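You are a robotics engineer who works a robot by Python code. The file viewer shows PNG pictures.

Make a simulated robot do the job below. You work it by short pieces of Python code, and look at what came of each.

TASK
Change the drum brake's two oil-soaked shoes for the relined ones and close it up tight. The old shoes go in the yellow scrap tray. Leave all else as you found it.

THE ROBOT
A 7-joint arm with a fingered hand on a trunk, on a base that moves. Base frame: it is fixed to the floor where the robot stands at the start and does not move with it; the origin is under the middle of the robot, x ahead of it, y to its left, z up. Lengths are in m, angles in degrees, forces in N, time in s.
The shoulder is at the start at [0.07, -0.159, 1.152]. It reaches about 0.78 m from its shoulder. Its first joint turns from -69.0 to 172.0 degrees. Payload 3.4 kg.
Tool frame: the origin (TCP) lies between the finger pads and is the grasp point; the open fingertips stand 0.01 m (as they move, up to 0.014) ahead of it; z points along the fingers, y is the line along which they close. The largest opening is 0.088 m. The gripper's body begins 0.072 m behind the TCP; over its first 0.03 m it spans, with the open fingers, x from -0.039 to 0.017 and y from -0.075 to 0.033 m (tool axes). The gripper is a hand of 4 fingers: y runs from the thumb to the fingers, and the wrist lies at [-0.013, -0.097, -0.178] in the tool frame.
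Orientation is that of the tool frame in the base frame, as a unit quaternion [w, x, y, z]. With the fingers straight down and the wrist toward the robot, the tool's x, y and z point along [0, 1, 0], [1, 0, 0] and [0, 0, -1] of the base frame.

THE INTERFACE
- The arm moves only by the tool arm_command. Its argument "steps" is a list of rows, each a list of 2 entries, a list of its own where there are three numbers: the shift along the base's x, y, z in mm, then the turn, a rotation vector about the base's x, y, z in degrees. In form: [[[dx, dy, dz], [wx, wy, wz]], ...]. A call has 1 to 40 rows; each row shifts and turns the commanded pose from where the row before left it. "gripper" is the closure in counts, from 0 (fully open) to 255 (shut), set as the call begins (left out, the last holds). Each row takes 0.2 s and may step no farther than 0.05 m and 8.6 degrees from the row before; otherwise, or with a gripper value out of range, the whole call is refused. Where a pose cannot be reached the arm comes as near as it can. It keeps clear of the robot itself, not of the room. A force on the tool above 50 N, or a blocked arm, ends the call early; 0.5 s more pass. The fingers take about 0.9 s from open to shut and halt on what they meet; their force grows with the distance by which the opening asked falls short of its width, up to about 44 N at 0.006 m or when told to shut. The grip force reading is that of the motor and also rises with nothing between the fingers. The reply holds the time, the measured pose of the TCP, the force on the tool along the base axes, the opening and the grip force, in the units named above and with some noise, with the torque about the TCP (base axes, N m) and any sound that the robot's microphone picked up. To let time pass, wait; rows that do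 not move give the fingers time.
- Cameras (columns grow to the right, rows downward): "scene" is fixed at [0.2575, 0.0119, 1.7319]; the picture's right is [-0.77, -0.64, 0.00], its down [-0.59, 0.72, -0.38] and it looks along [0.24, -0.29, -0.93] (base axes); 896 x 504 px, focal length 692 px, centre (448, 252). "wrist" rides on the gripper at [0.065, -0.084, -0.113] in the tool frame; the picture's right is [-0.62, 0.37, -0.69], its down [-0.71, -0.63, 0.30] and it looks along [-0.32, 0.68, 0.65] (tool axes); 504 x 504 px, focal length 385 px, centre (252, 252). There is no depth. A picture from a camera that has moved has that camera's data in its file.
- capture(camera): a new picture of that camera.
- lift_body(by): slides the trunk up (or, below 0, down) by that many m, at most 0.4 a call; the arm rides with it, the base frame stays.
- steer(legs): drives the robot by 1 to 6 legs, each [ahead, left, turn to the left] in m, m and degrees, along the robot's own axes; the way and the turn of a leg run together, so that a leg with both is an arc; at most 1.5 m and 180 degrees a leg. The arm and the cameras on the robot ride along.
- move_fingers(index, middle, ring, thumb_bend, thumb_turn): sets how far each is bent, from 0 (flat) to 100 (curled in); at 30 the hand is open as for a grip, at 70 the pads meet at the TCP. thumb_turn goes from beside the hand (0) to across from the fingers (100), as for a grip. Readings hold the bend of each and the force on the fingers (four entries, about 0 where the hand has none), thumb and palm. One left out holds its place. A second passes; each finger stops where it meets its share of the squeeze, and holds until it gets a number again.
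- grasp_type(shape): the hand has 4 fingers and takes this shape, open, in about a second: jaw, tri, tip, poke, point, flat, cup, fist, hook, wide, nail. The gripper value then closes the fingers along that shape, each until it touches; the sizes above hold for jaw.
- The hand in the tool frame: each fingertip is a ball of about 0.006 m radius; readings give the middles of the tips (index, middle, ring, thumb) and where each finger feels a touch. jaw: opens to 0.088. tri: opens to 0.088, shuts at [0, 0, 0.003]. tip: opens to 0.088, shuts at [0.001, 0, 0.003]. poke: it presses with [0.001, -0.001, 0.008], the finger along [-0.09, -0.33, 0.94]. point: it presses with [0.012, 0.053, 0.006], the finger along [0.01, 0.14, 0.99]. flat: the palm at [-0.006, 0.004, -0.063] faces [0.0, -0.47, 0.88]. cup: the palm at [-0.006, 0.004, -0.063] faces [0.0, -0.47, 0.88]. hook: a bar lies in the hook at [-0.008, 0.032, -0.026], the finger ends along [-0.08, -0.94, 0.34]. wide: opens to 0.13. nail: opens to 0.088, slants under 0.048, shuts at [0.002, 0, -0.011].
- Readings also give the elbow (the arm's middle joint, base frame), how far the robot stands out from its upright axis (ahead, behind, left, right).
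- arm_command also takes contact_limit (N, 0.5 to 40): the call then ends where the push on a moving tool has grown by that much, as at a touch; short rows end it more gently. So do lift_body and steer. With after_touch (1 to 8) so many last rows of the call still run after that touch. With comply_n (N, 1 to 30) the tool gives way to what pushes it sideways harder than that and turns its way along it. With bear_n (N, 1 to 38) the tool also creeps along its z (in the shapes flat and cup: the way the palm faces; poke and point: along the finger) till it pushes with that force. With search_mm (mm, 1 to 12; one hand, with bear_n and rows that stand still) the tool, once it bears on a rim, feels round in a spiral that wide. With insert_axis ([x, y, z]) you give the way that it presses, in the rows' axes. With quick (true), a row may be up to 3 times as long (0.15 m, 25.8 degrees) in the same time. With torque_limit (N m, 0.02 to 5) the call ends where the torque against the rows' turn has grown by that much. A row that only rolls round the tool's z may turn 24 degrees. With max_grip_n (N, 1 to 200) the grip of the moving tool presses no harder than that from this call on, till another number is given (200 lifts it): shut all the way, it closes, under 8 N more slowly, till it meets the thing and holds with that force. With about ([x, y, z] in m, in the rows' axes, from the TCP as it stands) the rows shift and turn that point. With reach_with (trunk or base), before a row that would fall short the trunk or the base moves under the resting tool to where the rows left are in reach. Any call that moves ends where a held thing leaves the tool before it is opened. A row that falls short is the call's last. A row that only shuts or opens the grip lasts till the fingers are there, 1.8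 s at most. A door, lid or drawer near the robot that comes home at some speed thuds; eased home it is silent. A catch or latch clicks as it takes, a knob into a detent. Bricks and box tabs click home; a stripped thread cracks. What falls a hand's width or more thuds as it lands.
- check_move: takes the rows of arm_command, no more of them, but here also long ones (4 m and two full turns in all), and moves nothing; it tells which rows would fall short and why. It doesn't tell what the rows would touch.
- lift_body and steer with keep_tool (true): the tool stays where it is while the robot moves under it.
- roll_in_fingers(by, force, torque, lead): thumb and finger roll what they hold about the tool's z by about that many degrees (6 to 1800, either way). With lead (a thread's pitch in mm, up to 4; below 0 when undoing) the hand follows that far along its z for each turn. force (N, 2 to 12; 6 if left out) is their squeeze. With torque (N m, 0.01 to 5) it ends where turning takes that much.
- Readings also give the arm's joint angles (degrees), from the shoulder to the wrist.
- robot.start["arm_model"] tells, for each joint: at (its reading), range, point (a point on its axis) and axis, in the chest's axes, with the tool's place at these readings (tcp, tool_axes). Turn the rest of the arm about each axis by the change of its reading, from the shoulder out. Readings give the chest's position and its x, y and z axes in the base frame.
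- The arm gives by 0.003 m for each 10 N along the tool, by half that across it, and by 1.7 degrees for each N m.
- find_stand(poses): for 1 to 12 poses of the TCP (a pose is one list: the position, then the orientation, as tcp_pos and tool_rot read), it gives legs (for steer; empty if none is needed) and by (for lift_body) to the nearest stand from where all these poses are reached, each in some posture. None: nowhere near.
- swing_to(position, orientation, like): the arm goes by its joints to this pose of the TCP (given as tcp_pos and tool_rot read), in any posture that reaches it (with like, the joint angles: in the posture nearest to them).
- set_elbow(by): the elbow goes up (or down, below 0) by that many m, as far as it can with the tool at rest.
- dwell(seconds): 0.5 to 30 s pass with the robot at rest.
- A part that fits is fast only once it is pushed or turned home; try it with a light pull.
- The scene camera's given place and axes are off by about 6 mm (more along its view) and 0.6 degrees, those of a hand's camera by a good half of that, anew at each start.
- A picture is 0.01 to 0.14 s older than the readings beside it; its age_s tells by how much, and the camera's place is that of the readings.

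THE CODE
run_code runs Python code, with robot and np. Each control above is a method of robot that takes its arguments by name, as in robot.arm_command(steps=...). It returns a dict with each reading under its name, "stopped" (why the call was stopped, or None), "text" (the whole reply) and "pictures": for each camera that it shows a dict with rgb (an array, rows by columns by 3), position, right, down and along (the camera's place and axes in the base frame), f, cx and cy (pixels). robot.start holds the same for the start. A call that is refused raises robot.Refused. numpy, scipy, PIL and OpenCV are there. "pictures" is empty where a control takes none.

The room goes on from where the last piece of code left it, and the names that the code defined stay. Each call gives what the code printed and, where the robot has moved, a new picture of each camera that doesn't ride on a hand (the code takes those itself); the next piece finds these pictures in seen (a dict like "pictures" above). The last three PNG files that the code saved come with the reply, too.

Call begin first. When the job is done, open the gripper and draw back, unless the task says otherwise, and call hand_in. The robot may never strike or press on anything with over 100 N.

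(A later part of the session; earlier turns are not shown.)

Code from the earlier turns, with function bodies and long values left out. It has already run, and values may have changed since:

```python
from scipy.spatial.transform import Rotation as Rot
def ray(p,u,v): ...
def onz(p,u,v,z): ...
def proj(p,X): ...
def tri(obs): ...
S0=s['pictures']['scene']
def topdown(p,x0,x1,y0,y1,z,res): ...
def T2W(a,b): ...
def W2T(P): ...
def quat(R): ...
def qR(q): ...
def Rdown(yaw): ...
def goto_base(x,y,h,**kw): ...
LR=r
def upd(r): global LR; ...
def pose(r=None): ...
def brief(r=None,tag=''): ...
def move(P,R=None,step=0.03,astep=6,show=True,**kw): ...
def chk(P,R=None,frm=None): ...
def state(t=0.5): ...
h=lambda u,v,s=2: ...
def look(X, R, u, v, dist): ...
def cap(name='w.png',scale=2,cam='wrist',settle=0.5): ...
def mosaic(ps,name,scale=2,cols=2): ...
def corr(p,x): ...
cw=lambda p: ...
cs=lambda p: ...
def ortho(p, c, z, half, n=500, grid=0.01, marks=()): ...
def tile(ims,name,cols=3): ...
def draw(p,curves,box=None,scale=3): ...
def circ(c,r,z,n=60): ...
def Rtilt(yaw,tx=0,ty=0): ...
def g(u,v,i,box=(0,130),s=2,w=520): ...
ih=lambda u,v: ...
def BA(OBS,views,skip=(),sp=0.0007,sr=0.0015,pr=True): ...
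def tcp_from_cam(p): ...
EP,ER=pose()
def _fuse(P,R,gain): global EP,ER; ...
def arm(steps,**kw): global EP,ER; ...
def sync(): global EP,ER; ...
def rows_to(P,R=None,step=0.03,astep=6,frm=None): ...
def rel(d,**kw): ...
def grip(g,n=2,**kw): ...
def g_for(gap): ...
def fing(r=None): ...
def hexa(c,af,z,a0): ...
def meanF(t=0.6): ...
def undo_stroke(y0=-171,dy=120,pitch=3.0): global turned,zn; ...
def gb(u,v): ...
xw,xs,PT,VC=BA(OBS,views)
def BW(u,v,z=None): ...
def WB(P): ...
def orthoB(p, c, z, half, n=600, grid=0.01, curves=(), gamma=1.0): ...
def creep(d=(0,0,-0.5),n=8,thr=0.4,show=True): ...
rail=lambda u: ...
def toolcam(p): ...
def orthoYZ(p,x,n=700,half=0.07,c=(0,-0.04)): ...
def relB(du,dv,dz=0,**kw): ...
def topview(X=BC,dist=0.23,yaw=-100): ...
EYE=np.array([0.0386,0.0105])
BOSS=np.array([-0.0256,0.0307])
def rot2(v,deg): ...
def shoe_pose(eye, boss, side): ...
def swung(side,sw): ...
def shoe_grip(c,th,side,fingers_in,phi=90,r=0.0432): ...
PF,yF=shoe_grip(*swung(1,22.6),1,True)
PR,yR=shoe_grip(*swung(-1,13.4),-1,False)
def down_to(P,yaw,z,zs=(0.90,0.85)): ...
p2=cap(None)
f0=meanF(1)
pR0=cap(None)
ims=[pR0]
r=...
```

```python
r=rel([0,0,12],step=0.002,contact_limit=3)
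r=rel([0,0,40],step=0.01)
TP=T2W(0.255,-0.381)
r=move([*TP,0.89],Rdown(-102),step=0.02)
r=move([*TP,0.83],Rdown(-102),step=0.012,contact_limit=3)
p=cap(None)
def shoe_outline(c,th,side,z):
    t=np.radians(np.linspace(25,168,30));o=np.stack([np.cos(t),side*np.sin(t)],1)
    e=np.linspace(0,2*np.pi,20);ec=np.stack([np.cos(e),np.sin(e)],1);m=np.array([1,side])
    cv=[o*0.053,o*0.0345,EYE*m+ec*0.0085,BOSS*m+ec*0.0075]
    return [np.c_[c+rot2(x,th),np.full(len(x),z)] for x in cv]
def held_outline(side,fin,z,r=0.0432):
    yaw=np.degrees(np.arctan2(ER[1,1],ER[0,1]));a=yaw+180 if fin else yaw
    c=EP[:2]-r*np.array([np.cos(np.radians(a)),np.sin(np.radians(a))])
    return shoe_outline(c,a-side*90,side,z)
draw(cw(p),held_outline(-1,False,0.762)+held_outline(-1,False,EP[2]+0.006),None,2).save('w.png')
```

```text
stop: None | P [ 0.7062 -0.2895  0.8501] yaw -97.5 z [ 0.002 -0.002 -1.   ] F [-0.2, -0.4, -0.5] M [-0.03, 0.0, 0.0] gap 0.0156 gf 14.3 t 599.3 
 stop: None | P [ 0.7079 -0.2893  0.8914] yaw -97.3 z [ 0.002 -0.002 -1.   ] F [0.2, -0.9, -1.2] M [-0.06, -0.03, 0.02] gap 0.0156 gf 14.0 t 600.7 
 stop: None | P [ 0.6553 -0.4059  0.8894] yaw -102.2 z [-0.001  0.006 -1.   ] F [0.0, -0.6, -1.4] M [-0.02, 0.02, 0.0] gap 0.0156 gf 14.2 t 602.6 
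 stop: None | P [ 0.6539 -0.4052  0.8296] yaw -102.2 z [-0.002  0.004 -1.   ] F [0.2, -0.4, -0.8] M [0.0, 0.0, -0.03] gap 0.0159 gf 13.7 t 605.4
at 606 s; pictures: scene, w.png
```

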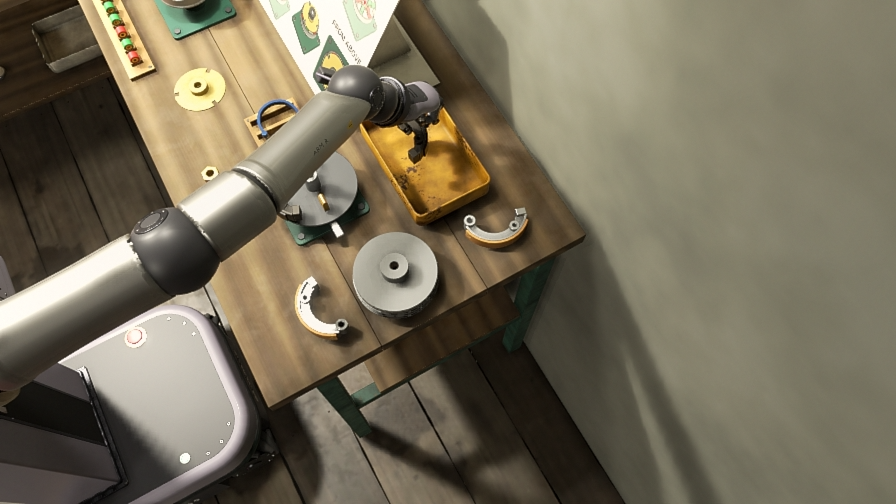

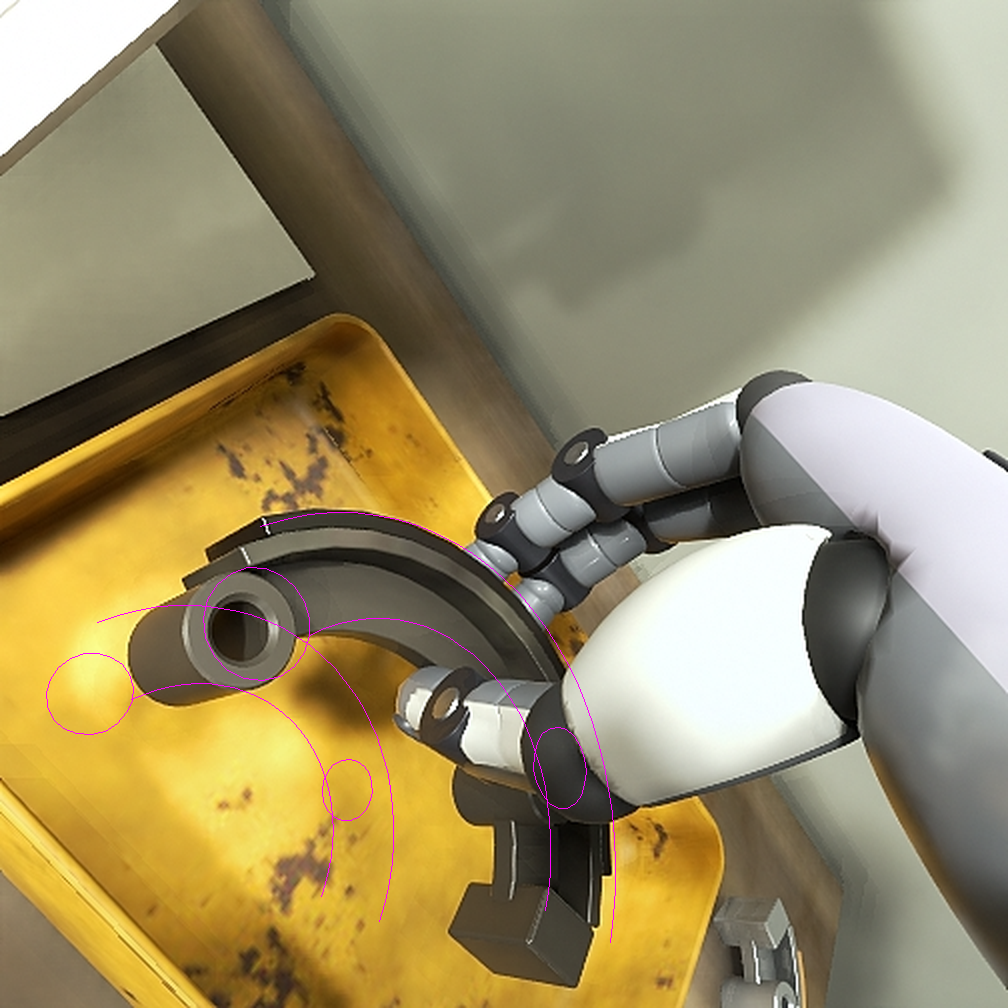

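```python
pRheld=p
r=move([*TP,0.785],Rdown(-102),step=0.004,contact_limit=2.5)
if not r['stopped']: r=rel([0,0,-20],step=0.001,contact_limit=2.5)
fing();print(EP)
p=cap('w.png')
```

```text
stop: None | P [ 0.6539 -0.4037  0.7865] yaw -102.3 z [-0.002  0.004 -1.   ] F [-0.5, 0.8, -0.4] M [-0.02, 0.01, 0.02] gap 0.016 gf 14.3 t 608.8 
 stop: stopped in row 13: the force on the tool changed by as much as was asked; the commanded pose now lies on the row's line, as far along as the tool got | P [ 0.6535 -0.405   0.7778] yaw -102.3 z [-0.002  0.004 -1.   ] F [0.7, 0.2, 0.7] M [0.01, -0.02, -0.03] gap 0.0159 gf 14.1 t 611.9 
   gap 0.0159 gf 14.1 ff [6.8, 5.5, 0.0, 0.1, 12.3, 0.0] tips [[0.0073, 0.0124, 0.0024], [-0.0067, 0.0133, 0.002], [-0.0203, -0.004, -0.0555], [-0.0006, -0.0138, 0.0018]] touch [[0.0071, 0.0098, 0.0027], [-0.0075, 0.0082, 0.0035], None, [0.0001, -0.0098, 0.0023]]
[ 0.6535 -0.405   0.7778]
at 612 s; pictures: scene, w.png
```

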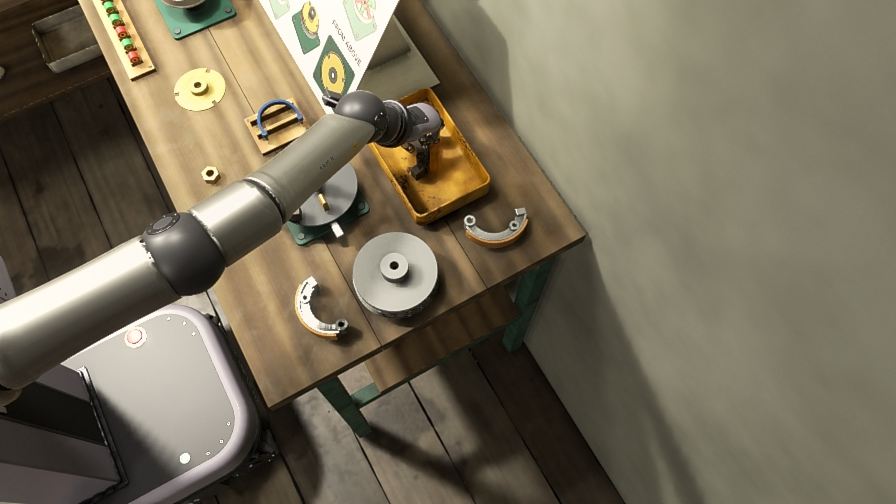

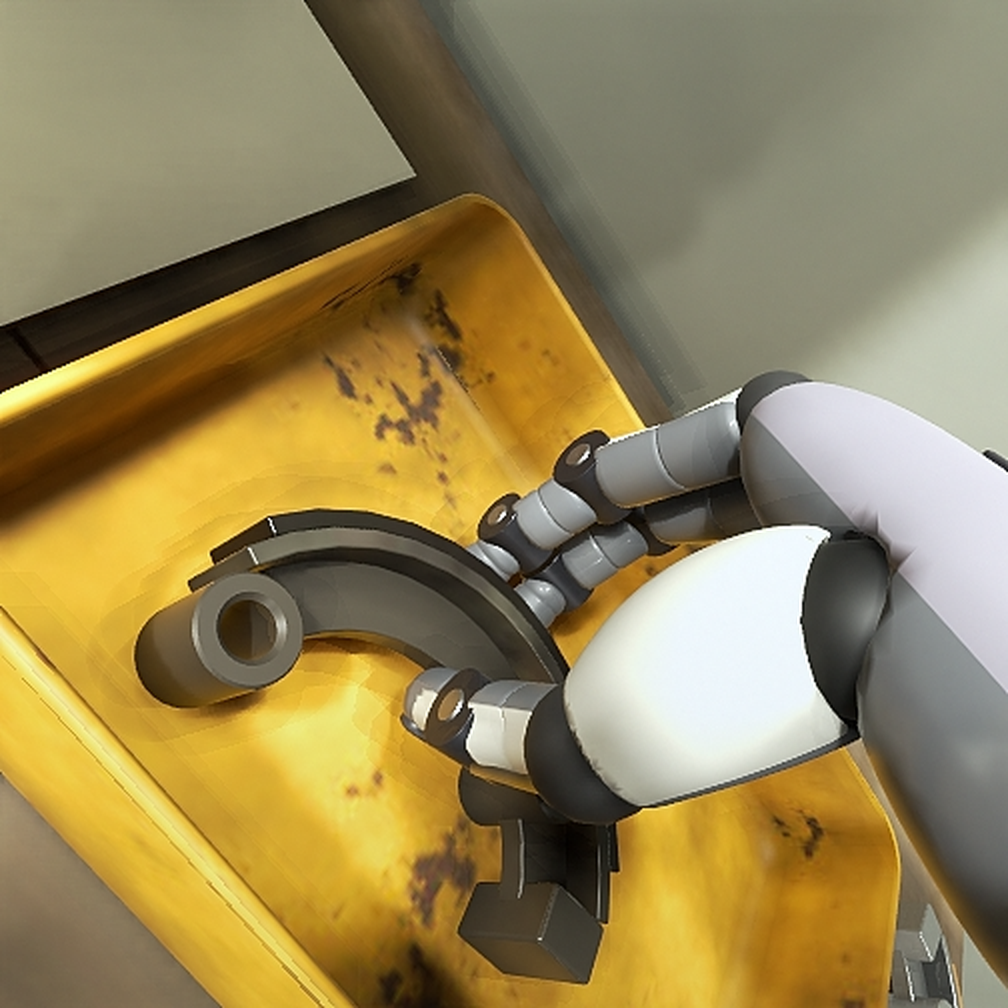

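```python
r=grip(g_for(0.028))
r=rel([0,0,30],step=0.004,contact_limit=3)
r=rel([0,0,90],step=0.015)
r=move([*PF,0.905],Rdown(yF),step=0.02)
r=down_to(PF,yF,0.816)
p2=cap(None)
tile([draw(cw(q),[],(0,100,400,504),2) for q in(p2,)],'w.png',3)
```

```text
stop: None | P [ 0.6541 -0.4052  0.8072] yaw -102.1 z [-0.002  0.004 -1.   ] F [0.7, -0.3, -1.3] M [0.0, -0.01, 0.0] gap 0.0288 gf 0.0 t 616.5 
 stop: None | P [ 0.6546 -0.4057  0.8965] yaw -102.1 z [-0.002  0.004 -1.   ] F [-0.4, 0.1, 0.4] M [-0.04, -0.02, 0.0] gap 0.0288 gf 0.1 t 618.1 
 stop: None | P [ 0.7516 -0.1896  0.9058] yaw -133.3 z [-0.001 -0.008 -1.   ] F [-0.2, -0.3, 0.4] M [0.03, -0.01, -0.01] gap 0.0288 gf 0.0 t 621.0 
 stop: None | P [ 0.7524 -0.1918  0.8511] yaw -133.7 z [-0.005  0.004 -1.   ] F [0.5, 0.2, 0.5] M [0.0, -0.01, 0.0] gap 0.0288 gf 0.1 t 624.2 
 stop: None | P [ 0.7536 -0.1914  0.8308] yaw -133.7 z [ 0.    -0.004 -1.   ] F [0.1, 0.0, -0.5] M [0.01, 0.0, 0.01] gap 0.0288 gf 0.1 t 626.2 
 stop: None | P [ 0.7536 -0.1908  0.816 ] yaw -133.7 z [-0.    -0.006 -1.   ] F [0.2, -0.1, 1.5] M [0.01, 0.01, -0.03] gap 0.0288 gf 0.0 t 629.7 
   gap 0.0288 gf 0.0 ff [0.0, 0.0, 0.1, 0.1, 0.0, 0.2] tips [[0.0085, 0.0201, 0.0027], [-0.0068, 0.0202, 0.0025], [-0.0215, -0.0053, -0.0459], [0.0001, -0.0205, 0.0023]] touch None
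at 630 s; pictures: scene, w.png
```

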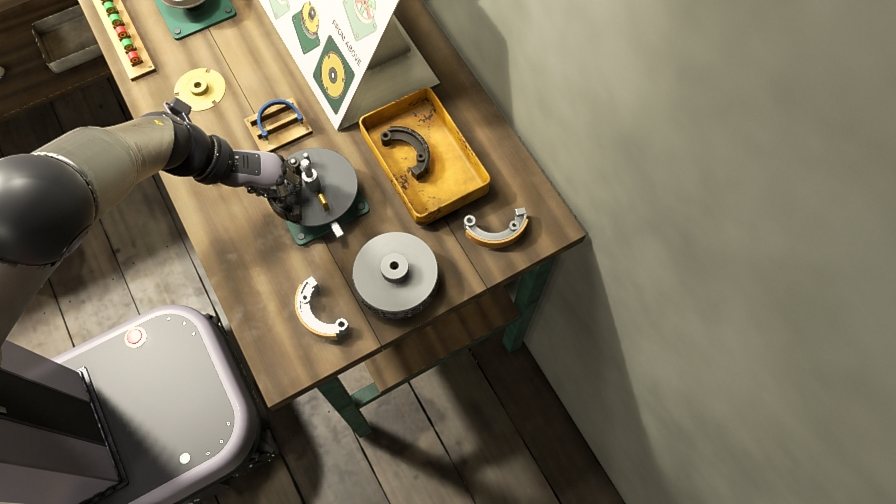

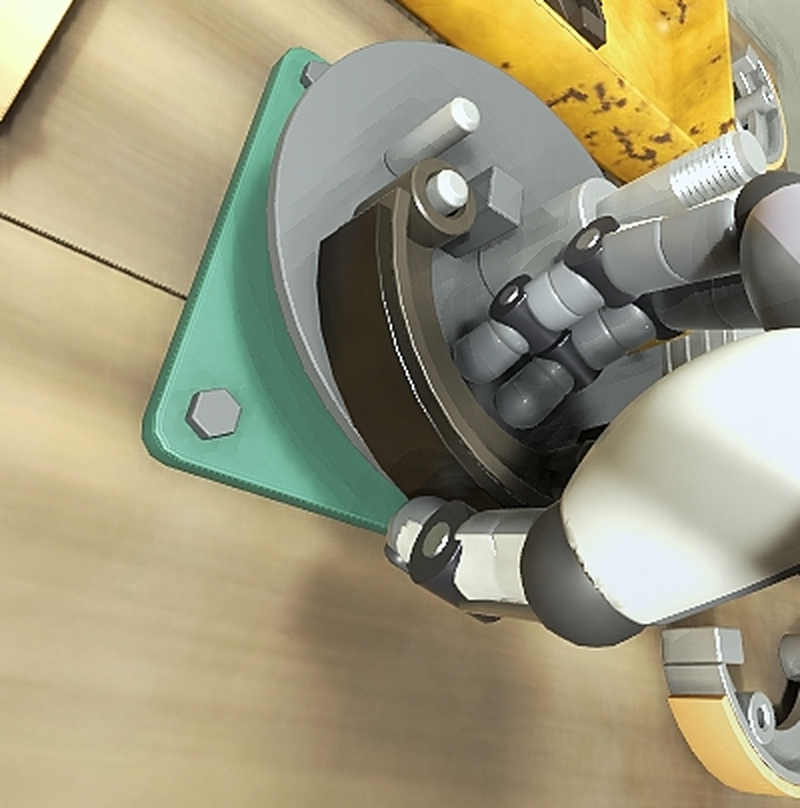

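```python
f0=meanF(1)
r=grip(255,n=4,max_grip_n=18);r=state(1.5);fing();print(meanF()-f0)
pF0=cap(None);print(EP,WB(EP));ims=[pF0]
for i in range(10):
    r=arm([[[0,0,1.0],[0,0,0]]]*3);f=meanF()-f0;print(i+1,f,LR['finger forces'],LR['finger_gap'])
    if i in(3,9): ims.append(cap(None,settle=0))
    if f[2]<-5: ims.append(cap(None,settle=0));break
tile([draw(cw(q),[],(120,150,320,400),3) for q in ims],'w.png',3)
```

```text
gap 0.0147 gf 18.3 ff [7.7, 8.9, 0.0, 0.0, 16.0, 0.0] tips [[0.006, 0.0118, 0.0028], [-0.0065, 0.0125, 0.0029], [-0.0208, -0.0025, -0.0545], [-0.0004, -0.0137, 0.0021]] touch [[0.007, 0.0089, 0.003], [-0.0079, 0.0095, 0.0035], None, [-0.0003, -0.0119, 0.0021]]
[ 1.38 -1.67  0.32]
[ 0.7525 -0.1917  0.816 ] [0.0158 0.056 ]
1 [ 0.94 -1.51 -1.02] [7.9, 8.8, 0.0, 0.0, 16.0, 0.1] 0.0147
2 [ 1.38 -3.08 -4.52] [7.5, 9.3, 0.0, 0.0, 15.1, 0.0] 0.0146
3 [ 1.94 -3.59 -9.68] [7.1, 11.2, 0.0, 0.0, 14.4, 0.0] 0.014
at 642 s; pictures: scene, w.png
```

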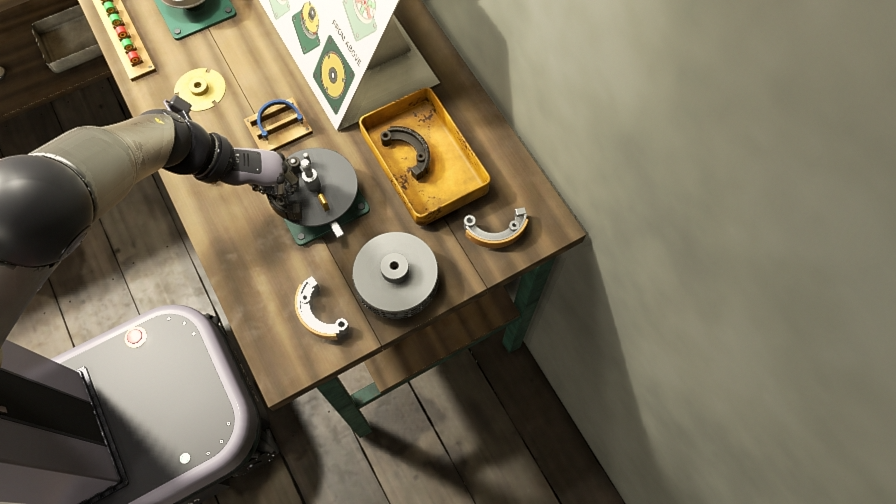

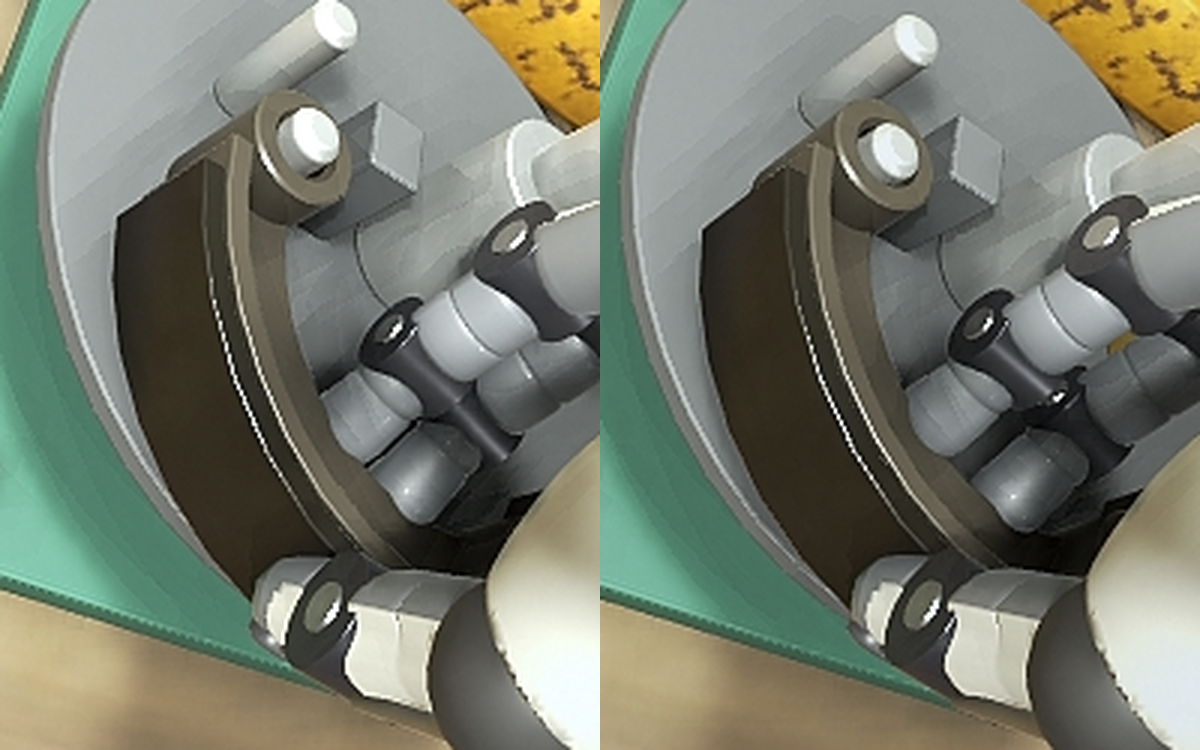

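```python
for i in range(3):
    r=arm([[[0,0,-1.0],[0,0,0]]]*3);f=meanF()-f0;print(f,LR['moment'])
r=grip(g_for(0.026));f0=meanF(1.5)
r=grip(255,n=4,max_grip_n=14);r=state(1.0);fing()
def null_xy(f0,n=4,tol=0.45,k=0.25):
    for i in range(n):
        f=meanF(1.0)-f0;print('   null',f)
        if np.linalg.norm(f[:2])<tol: break
        d=np.clip(f[:2]*k,-0.8,0.8);arm([[[float(d[0]),float(d[1]),0],[0,0,0]]])
    return f
null_xy(f0)
p=cap(None)
tile([draw(cw(q),[],(120,150,320,400),3) for q in (pF0,p)],'w.png',3)
```

```text
[ 1.03 -0.95 -4.47] [0.02, 0.03, 0.03]
[ 0.95 -2.73 -1.6 ] [-0.01, -0.01, 0.09]
[ 2.07 -3.38  0.3 ] [-0.05, -0.01, 0.07]
   gap 0.0144 gf 14.2 ff [6.9, 7.0, 0.0, 0.1, 14.0, 0.1] tips [[0.0064, 0.0113, 0.0031], [-0.0064, 0.0116, 0.0031], [-0.0214, -0.0031, -0.0546], [0.0003, -0.0158, 0.0019]] touch [[0.0077, 0.0092, 0.0034], [-0.0081, 0.009, 0.0033], None, [0.0002, -0.0121, 0.0015]]
   null [ 0.19 -0.06  0.36]
at 654 s; pictures: scene, w.png
```

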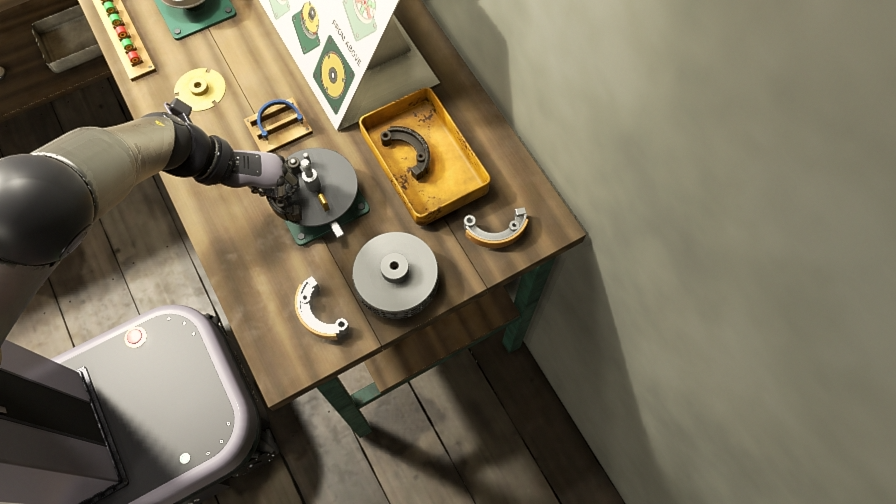

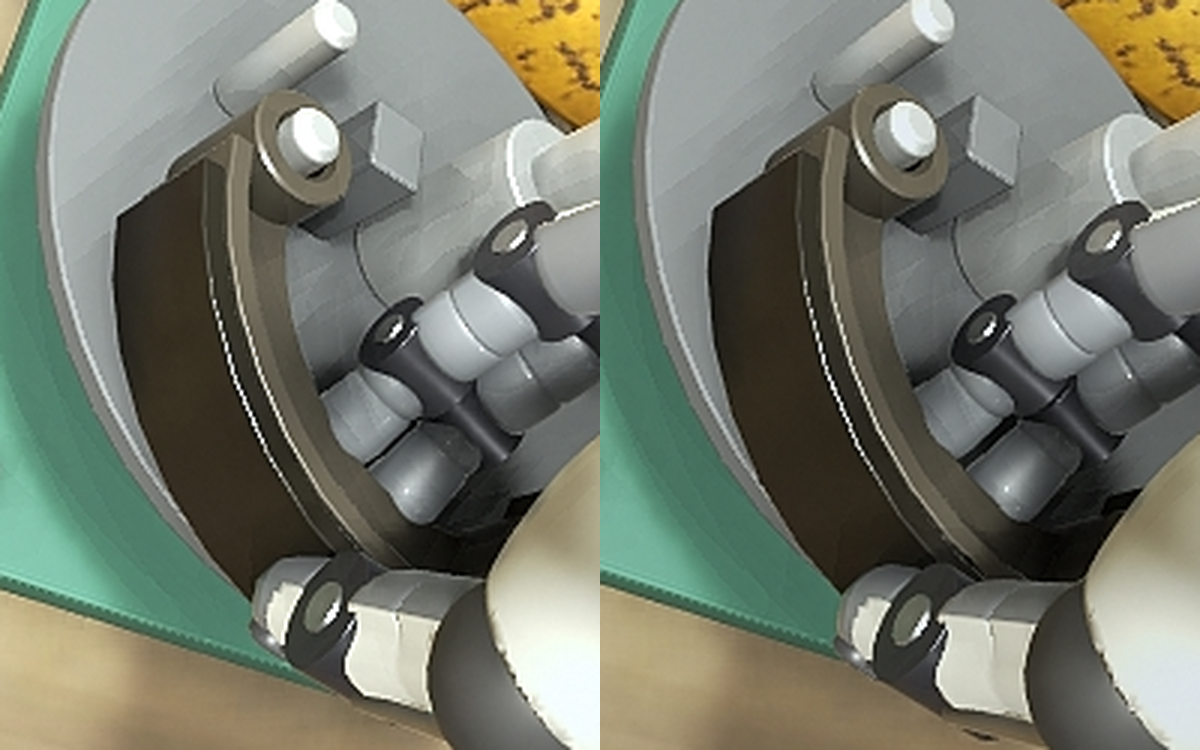

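```python
def tip_eye(eye,deg):
    # turn about the TCP so that the eye end goes up
    d=np.r_[np.array(eye)[:2]-EP[:2],0];d/=np.linalg.norm(d)
    ax=np.cross(d,[0,0,1.])
    return [float(x) for x in ax*deg]
eyeF=BW(*EYE);ims=[];tot=0;up=0
for i in range(20):
    r=arm([[[0,0,0.75],[0,0,0]]]*2);up+=1.5;f=meanF()-f0;print(up,f,LR['finger forces'],tot)
    while f[2]<-1.8 and tot<5:
        r=arm([[[0,0,0],tip_eye(eyeF,1.0)]]);tot+=1;f=meanF()-f0;print('  tip',tot,f)
    if np.linalg.norm(f[:2])>0.8: null_xy(f0,2)
    if i in(5,19): ims.append(cap(None,settle=0))
    if f[2]<-4: ims.append(cap(None,settle=0));break
tile([draw(cw(q),[],(120,150,320,400),3) for q in ims],'w.png',3)
```

```text
1.5 [ 0.55  0.23 -0.58] [6.5, 7.3, 0.0, 0.0, 14.0, 0.0] 0
3.0 [ 0.29 -0.25 -0.82] [6.7, 7.2, 0.0, 0.0, 14.0, 0.1] 0
4.5 [ 0.6  -0.16 -0.77] [6.9, 7.2, 0.1, 0.0, 13.7, 0.0] 0
6.0 [ 0.74 -0.2  -0.94] [6.9, 7.2, 0.1, 0.1, 13.8, 0.0] 0
7.5 [ 1.47  0.74 -0.97] [5.6, 7.3, 0.0, 0.1, 13.8, 0.0] 0
   null [ 1.15  0.22 -0.97]
   null [ 0.96 -0.52 -1.04]
9.0 [ 0.31 -0.06 -1.07] [5.2, 7.3, 0.0, 0.0, 13.1, 0.0] 0
10.5 [ 0.54 -0.15 -1.03] [5.2, 7.3, 0.1, 0.0, 12.8, 0.0] 0
12.0 [ 1.33 -0.34 -1.62] [5.1, 9.2, 0.0, 0.1, 14.2, 0.0] 0
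   null [ 1.61 -0.57 -1.42]
   null [ 1.08 -0.45 -1.32]
13.5 [ 1.4   0.32 -3.22] [5.4, 8.6, 0.1, 0.1, 13.9, 0.1] 0
  tip 1 [ 0.89 -0.69 -3.83]
  tip 2 [ 0.97 -0.4  -3.74]
  tip 3 [ 0.56  0.35 -3.33]
  tip 4 [ 0.62 -0.07 -3.81]
  tip 5 [ 0.55 -0.82 -2.08]
   null [ 0.84  0.04 -0.73]
   null [ 0.58  0.69 -0.94]
15.0 [ 0.43 -0.33 -1.03] [5.5, 7.6, 0.0, 0.0, 13.0, 0.0] 5
16.5 [ 0.4  -0.54 -1.19] [5.6, 7.6, 0.0, 0.0, 12.8, 0.0] 5
18.0 [ 0.42  0.03 -0.96] [6.2, 7.4, 0.0, 0.0, 13.8, 0.0] 5
19.5 [ 0.79  0.09 -0.93] [5.7, 8.1, 0.0, 0.0, 13.7, 0.0] 5
21.0 [ 0.44 -0.28 -0.82] [5.8, 8.1, 0.1, 0.1, 13.8, 0.0] 5
22.5 [ 1.29  0.3  -1.29] [5.5, 8.4, 0.0, 0.0, 14.1, 0.0] 5
   null [ 0.92  0.3  -0.99]
   null [ 1.12 -0.95 -1.23]
24.0 [ 0.42  0.19 -0.32] [6.3, 7.6, 0.0, 0.0, 13.7, 0.0] 5
25.5 [ 0.16  0.05 -0.59] [6.2, 7.5, 0.0, 0.1, 13.5, 0.0] 5
27.0 [-0.2  0.  -0.3] [6.2, 7.5, 0.1, 0.1, 13.6, 0.0] 5
28.5 [-0.07 -0.01 -0.19] [6.2, 7.0, 0.0, 0.0, 13.5, 0.0] 5
30.0 [ 0.11  0.21 -0.57] [6.3, 6.9, 0.0, 0.0, 13.6, 0.0] 5
at 697 s; pictures: scene, w.png
```

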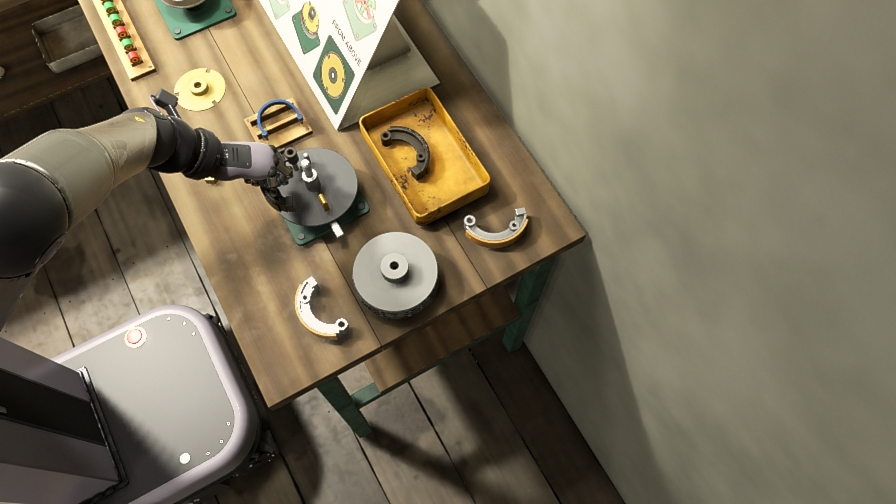

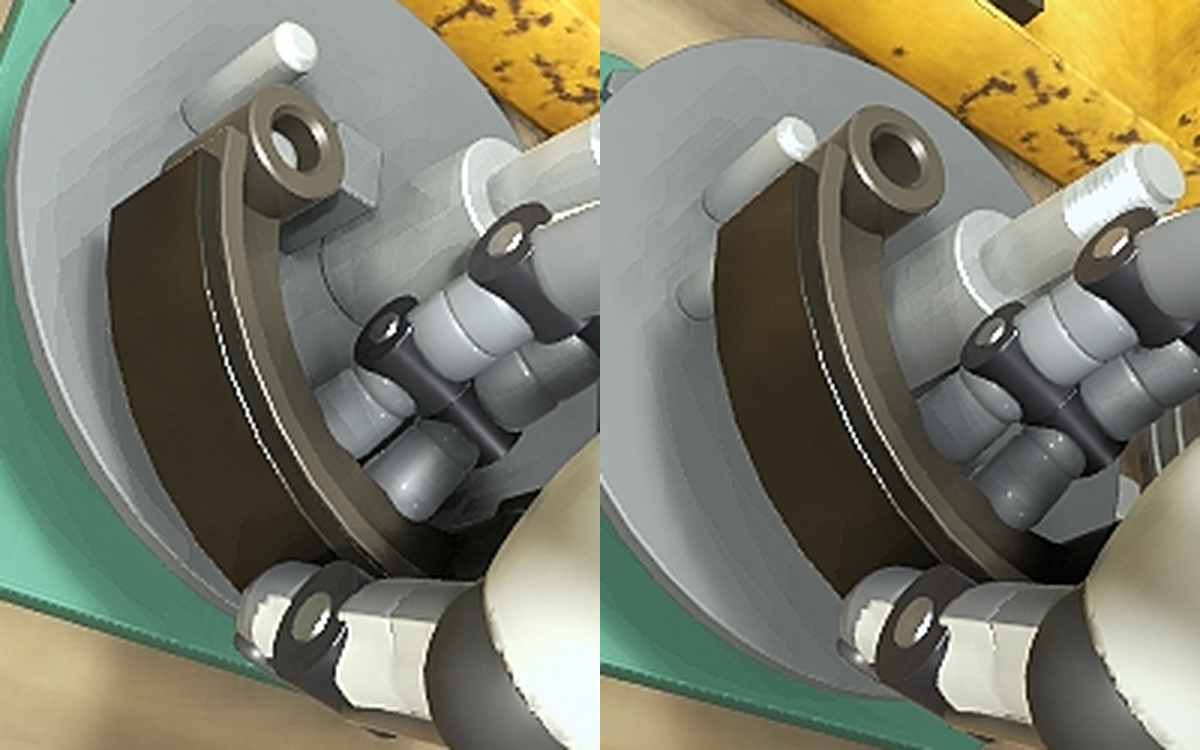

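```python
pFheld=ims[-1];Rtip=ER.copy()
r=rel([0,0,60],step=0.008,contact_limit=3)
sc=robot.capture(camera='scene')['pictures']['scene']
def tray_plan(a,b,yaw):
    P=T2W(a,b);aa=yaw+180;c=P-0.0432*np.array([np.cos(np.radians(aa)),np.sin(np.radians(aa))])
    return [np.array([WB(q) for q in cv]) for cv in shoe_outline(c,aa-90,1,0)]
cT=WB(T2W(0.23,-0.38))
tile([orthoB(cs(sc),cT,z,0.11,660,curves=tray_plan(0.19,-0.385,-111)) for z in (0.766,0.783)],'a.png')
```

```text
stop: None | P [ 0.7543 -0.1915  0.9083] yaw -133.6 z [ 0.01  -0.082 -0.997] F [-1.1, -0.7, -1.1] M [0.01, -0.03, 0.04] gap 0.015 gf 14.0 t 700.5
at 701 s; pictures: scene, a.png
```

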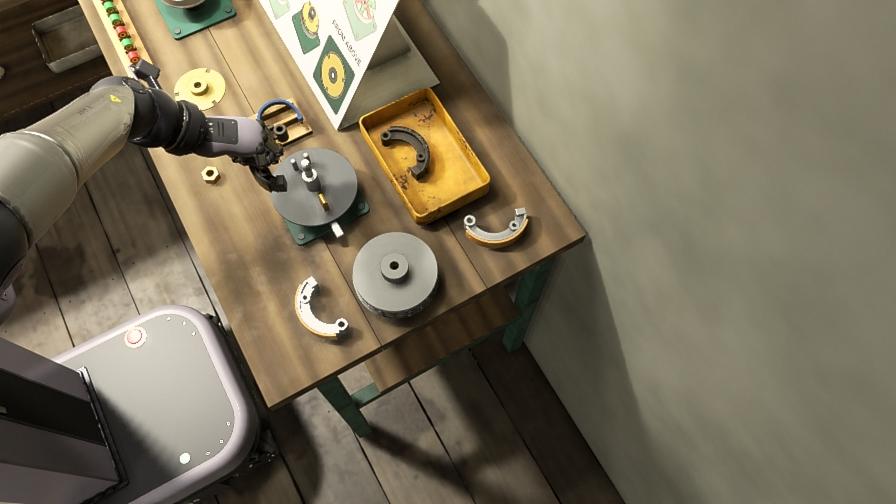

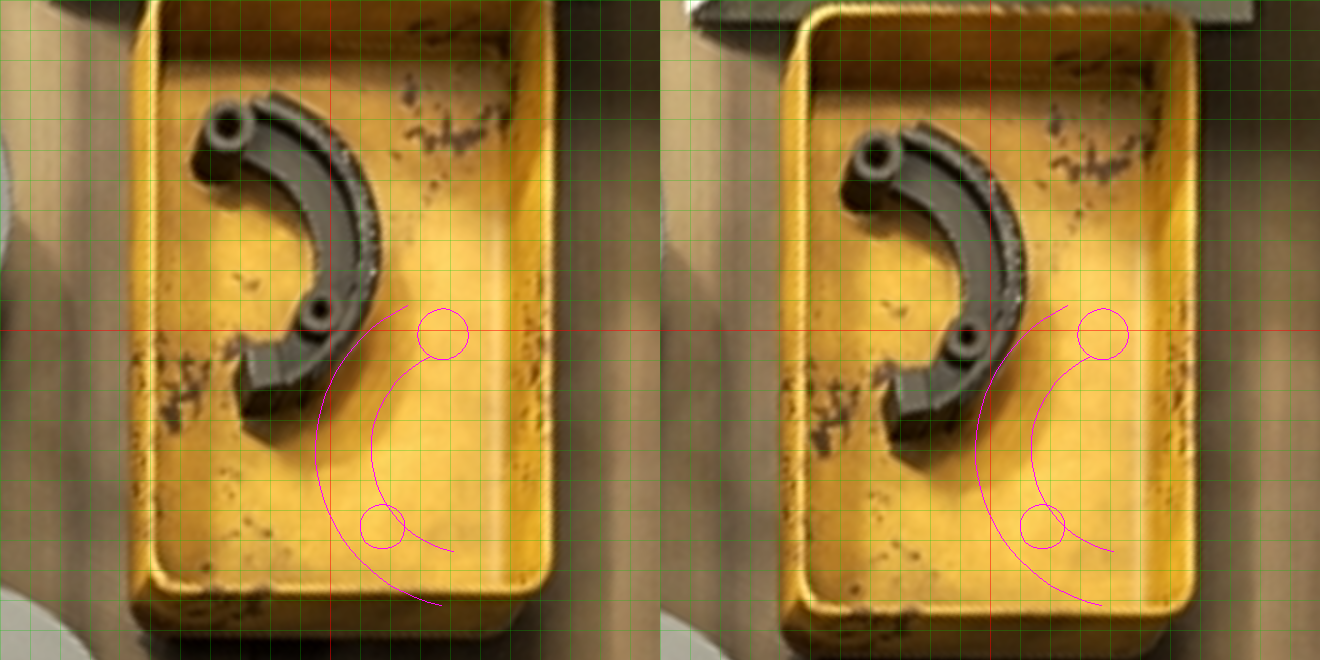

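```python
Rt=Rot.from_rotvec([0,0,-111+133.6],degrees=True).as_matrix()@ER
TP=T2W(0.195,-0.390)
r=move([*TP,0.908],Rt,step=0.02)
r=move([*TP,0.82],Rt,step=0.012,contact_limit=3)
p1=cap(None)
r=move([*TP,0.770],Rt,step=0.0015,contact_limit=2.5);fing()
p2=cap(None)
tile([draw(cw(q),[],(0,100,400,504),2) for q in(p1,p2)],'w.png',3)
```

```text
stop: None | P [ 0.5957 -0.3924  0.9095] yaw -111.3 z [ 0.037 -0.074 -0.997] F [-0.3, -0.7, -0.8] M [0.07, 0.0, -0.01] gap 0.0151 gf 14.4 t 704.4 
 stop: None | P [ 0.5961 -0.392   0.8189] yaw -110.6 z [ 0.04  -0.07  -0.997] F [-0.3, -0.2, -0.4] M [0.0, 0.0, 0.01] gap 0.0145 gf 13.7 t 708.4 
 stop: stopped in row 30: the force on the tool changed by as much as was asked; the commanded pose now lies on the row's line, as far along as the tool got | P [ 0.5952 -0.3908  0.7787] yaw -111.3 z [ 0.041 -0.073 -0.996] F [-0.1, -0.1, 1.0] M [-0.01, 0.0, -0.03] gap 0.0152 gf 14.1 t 715.4 
   gap 0.0152 gf 14.1 ff [6.4, 7.6, 0.0, 0.0, 14.0, 0.0] tips [[0.0073, 0.0143, 0.0031], [-0.0075, 0.0132, 0.0027], [-0.0214, -0.0031, -0.0546], [-0.0007, -0.0149, 0.0025]] touch [[0.0075, 0.009, 0.0037], [-0.0073, 0.008, 0.0029], None, [-0.0009, -0.0117, 0.0014]]
at 716 s; pictures: scene, w.png
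```

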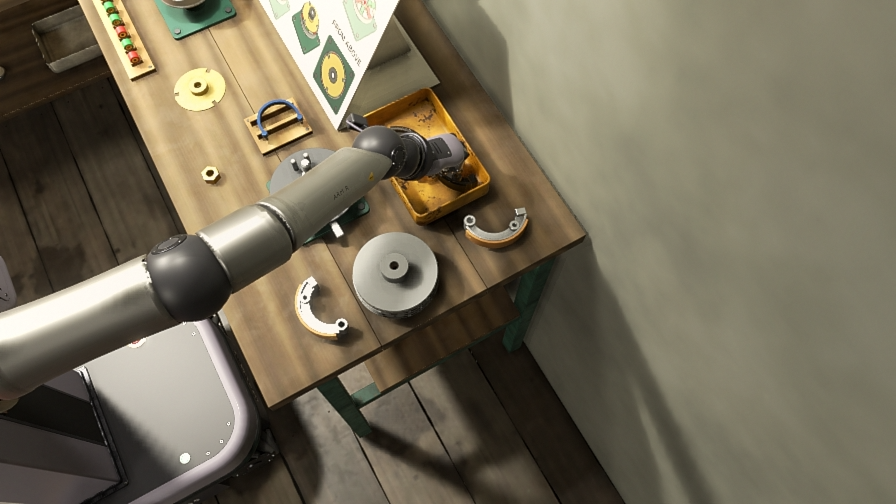

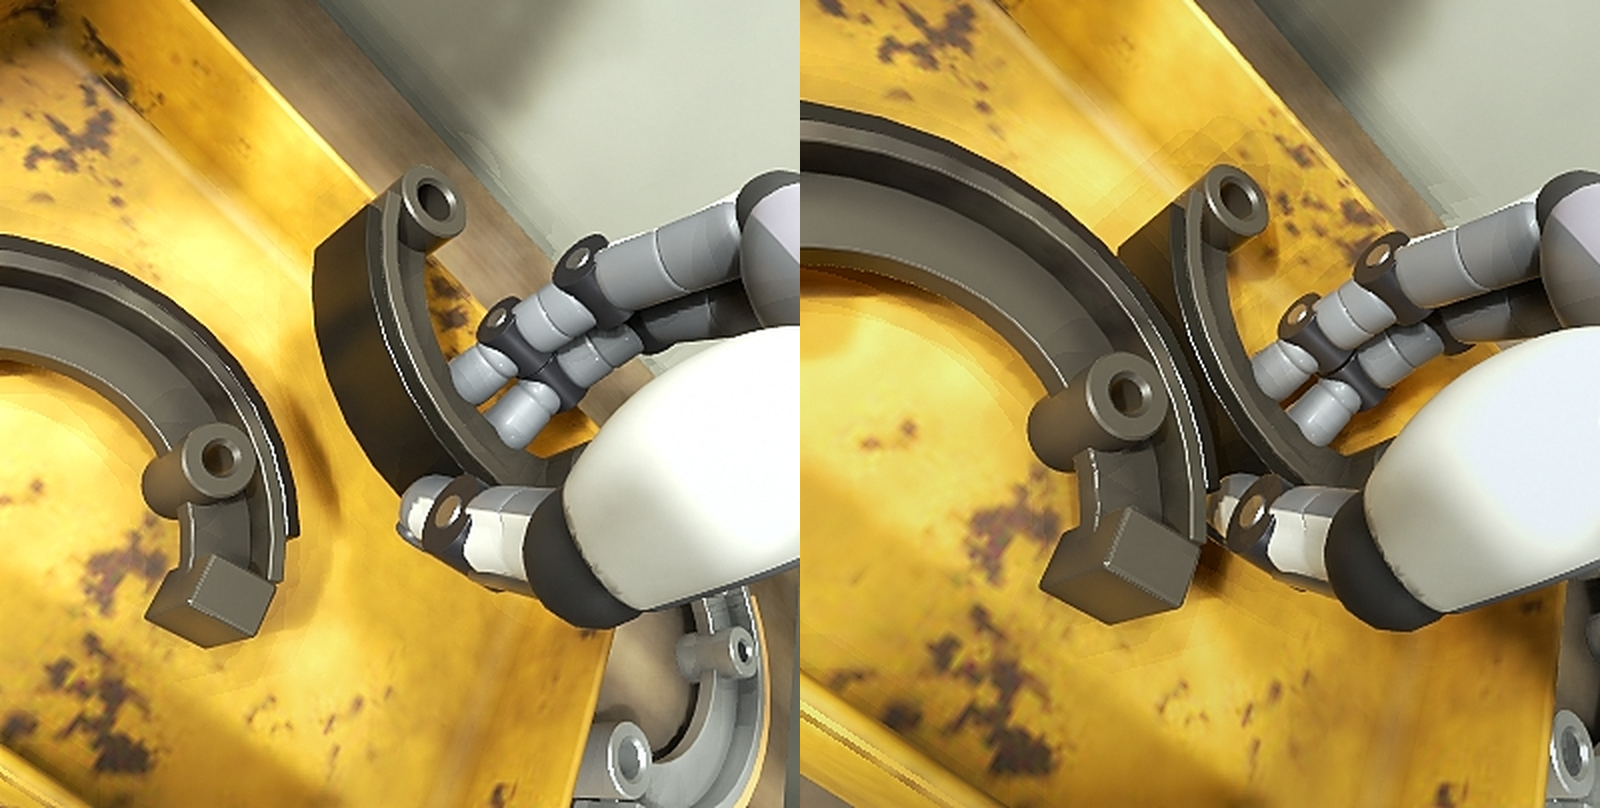

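```python
r=grip(g_for(0.025));fing()
r=rel([0,0,30],step=0.004,contact_limit=3)
r=rel([0,0,90],step=0.015)
r=move([0.60,-0.2,0.92],Rdown(-111),step=0.03)
cA,thA=shoe_pose(PT['Aeye'],PT['Aboss'],-1);cB,thB=shoe_pose(PT['Beye'],PT['Bboss'],1)
PA,yA=shoe_grip(cA,thA,-1,False);PB,yB=shoe_grip(cB,thB,1,True)
print(PA,yA,PB,yB,np.linalg.norm((PT['Aeye']-PT['Aboss'])[:2]),np.linalg.norm((PT['Beye']-PT['Bboss'])[:2]),np.linalg.norm(EYE-BOSS))
def chk_path(wps):
    rows=[];frm=(EP,ER)
    for P,R in wps:
        rows+=rows_to(P,R,0.15,20,frm);frm=(np.array(P),R)
    print(len(rows),robot.check_move(steps=rows)['text'].split('\n')[0])
chk_path([([*PA,0.88],Rdown(-20)),([*PA,0.88],Rdown(yA)),([*PA,0.773],Rdown(yA))])
chk_path([([*PB,0.88],Rdown(yB)),([*PB,0.773],Rdown(yB))])
print(LR['joint angles'])
```

```text
gap 0.0258 gf 0.1 ff [0.0, 0.0, 0.0, 0.0, 0.0, 0.0] tips [[0.0078, 0.0181, 0.003], [-0.0086, 0.018, 0.0043], [-0.021, -0.0063, -0.0476], [0.0, -0.0189, 0.0022]] touch None
 stop: None | P [ 0.5952 -0.3921  0.8079] yaw -111.3 z [ 0.039 -0.072 -0.997] F [-0.4, 0.5, -0.5] M [-0.02, 0.0, 0.02] gap 0.0255 gf 0.1 t 719.9 
 stop: None | P [ 0.5961 -0.3935  0.8975] yaw -111.3 z [ 0.041 -0.073 -0.996] F [-0.8, -1.0, -0.2] M [-0.03, 0.01, -0.01] gap 0.0255 gf 0.1 t 721.6 
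 stop: None | P [ 0.5995 -0.1987  0.9218] yaw -110.9 z [ 0.003 -0.005 -1.   ] F [0.1, 0.9, 0.2] M [0.03, 0.0, 0.01] gap 0.0255 gf 0.0 t 723.8 
[ 0.591  -0.0852] 75.58018100250183 [ 0.4554 -0.3603] -39.35244229372336 0.0673451666518661 0.06760313485557039 0.0673028974116271
11 every row is in reach
5 would fall short: row 3, 4, 5 (row 3: the arm is stretched; short by 0.007 m and 2.0 degrees; no clear posture reaches the last pose from here; it does with the base 0.2 m ahead and 0.0 to the left; with reach_with the robot looks for a place from which the rows are in reach)
[146.6, 37.7, 31.3, 110.2, -89.3, -41.2, 63.4]
at 724 s; pictures: scene
```

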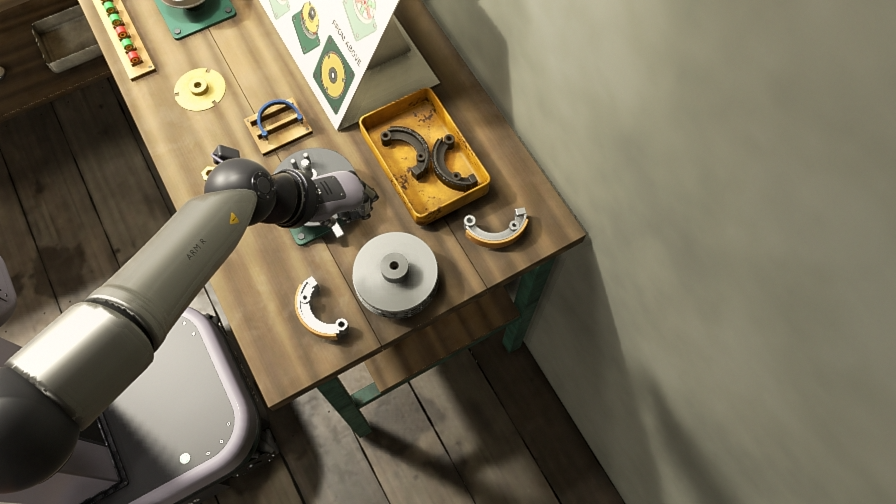

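```python
r=grip(g_for(0.030))
r=move([*PA,0.92],Rdown(-40),astep=5);print(r['joint angles'],r['elbow'])
r=move([*PA,0.92],Rdown(20),astep=5);print(r['joint angles'],r['elbow'])
r=move([*PA,0.90],Rdown(yA),astep=5);print(r['joint angles'],r['elbow'])
r=move([*PA,0.83],Rdown(yA),step=0.012,contact_limit=3);print(r['joint angles'],r['elbow'])
p=cap(None)
draw(cw(p),shoe_outline(cA,thA,-1,0.7795),None,2).save('w.png')
```

```text
stop: None | P [ 0.5926 -0.0858  0.9179] yaw -39.8 z [-0.002 -0.001 -1.   ] F [0.0, -0.6, -0.6] M [0.0, 0.0, 0.02] gap 0.0295 gf 0.0 t 729.2 
[142.0, 71.8, 43.0, 110.4, -49.6, -60.9, -46.9] [0.4822, 0.2569, 1.0976]
 stop: None | P [ 0.5902 -0.0868  0.9204] yaw 20.0 z [ 0.008  0.001 -1.   ] F [0.2, 0.0, -0.5] M [-0.05, -0.01, 0.03] gap 0.0295 gf 0.0 t 732.0 
[123.7, 52.6, 54.4, 87.2, -33.8, -93.5, -105.2] [0.5012, 0.1625, 1.1199]
 stop: None | P [ 0.5899 -0.0843  0.8994] yaw 75.6 z [-0.001 -0.008 -1.   ] F [-0.2, -0.7, 0.6] M [0.02, 0.0, 0.03] gap 0.0295 gf 0.1 t 735.1 
[120.3, 39.6, 54.5, 85.8, -47.5, -109.7, -149.6] [0.532, 0.1044, 1.1312]
 stop: None | P [ 0.5894 -0.086   0.8299] yaw 75.4 z [-0.004  0.001 -1.   ] F [0.3, -0.1, 0.0] M [0.0, -0.01, 0.01] gap 0.0295 gf 0.0 t 738.3 
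[113.4, 38.5, 51.3, 86.3, -50.9, -101.4, -151.0] [0.5286, 0.0903, 1.1034]
at 739 s; pictures: scene, w.png
```

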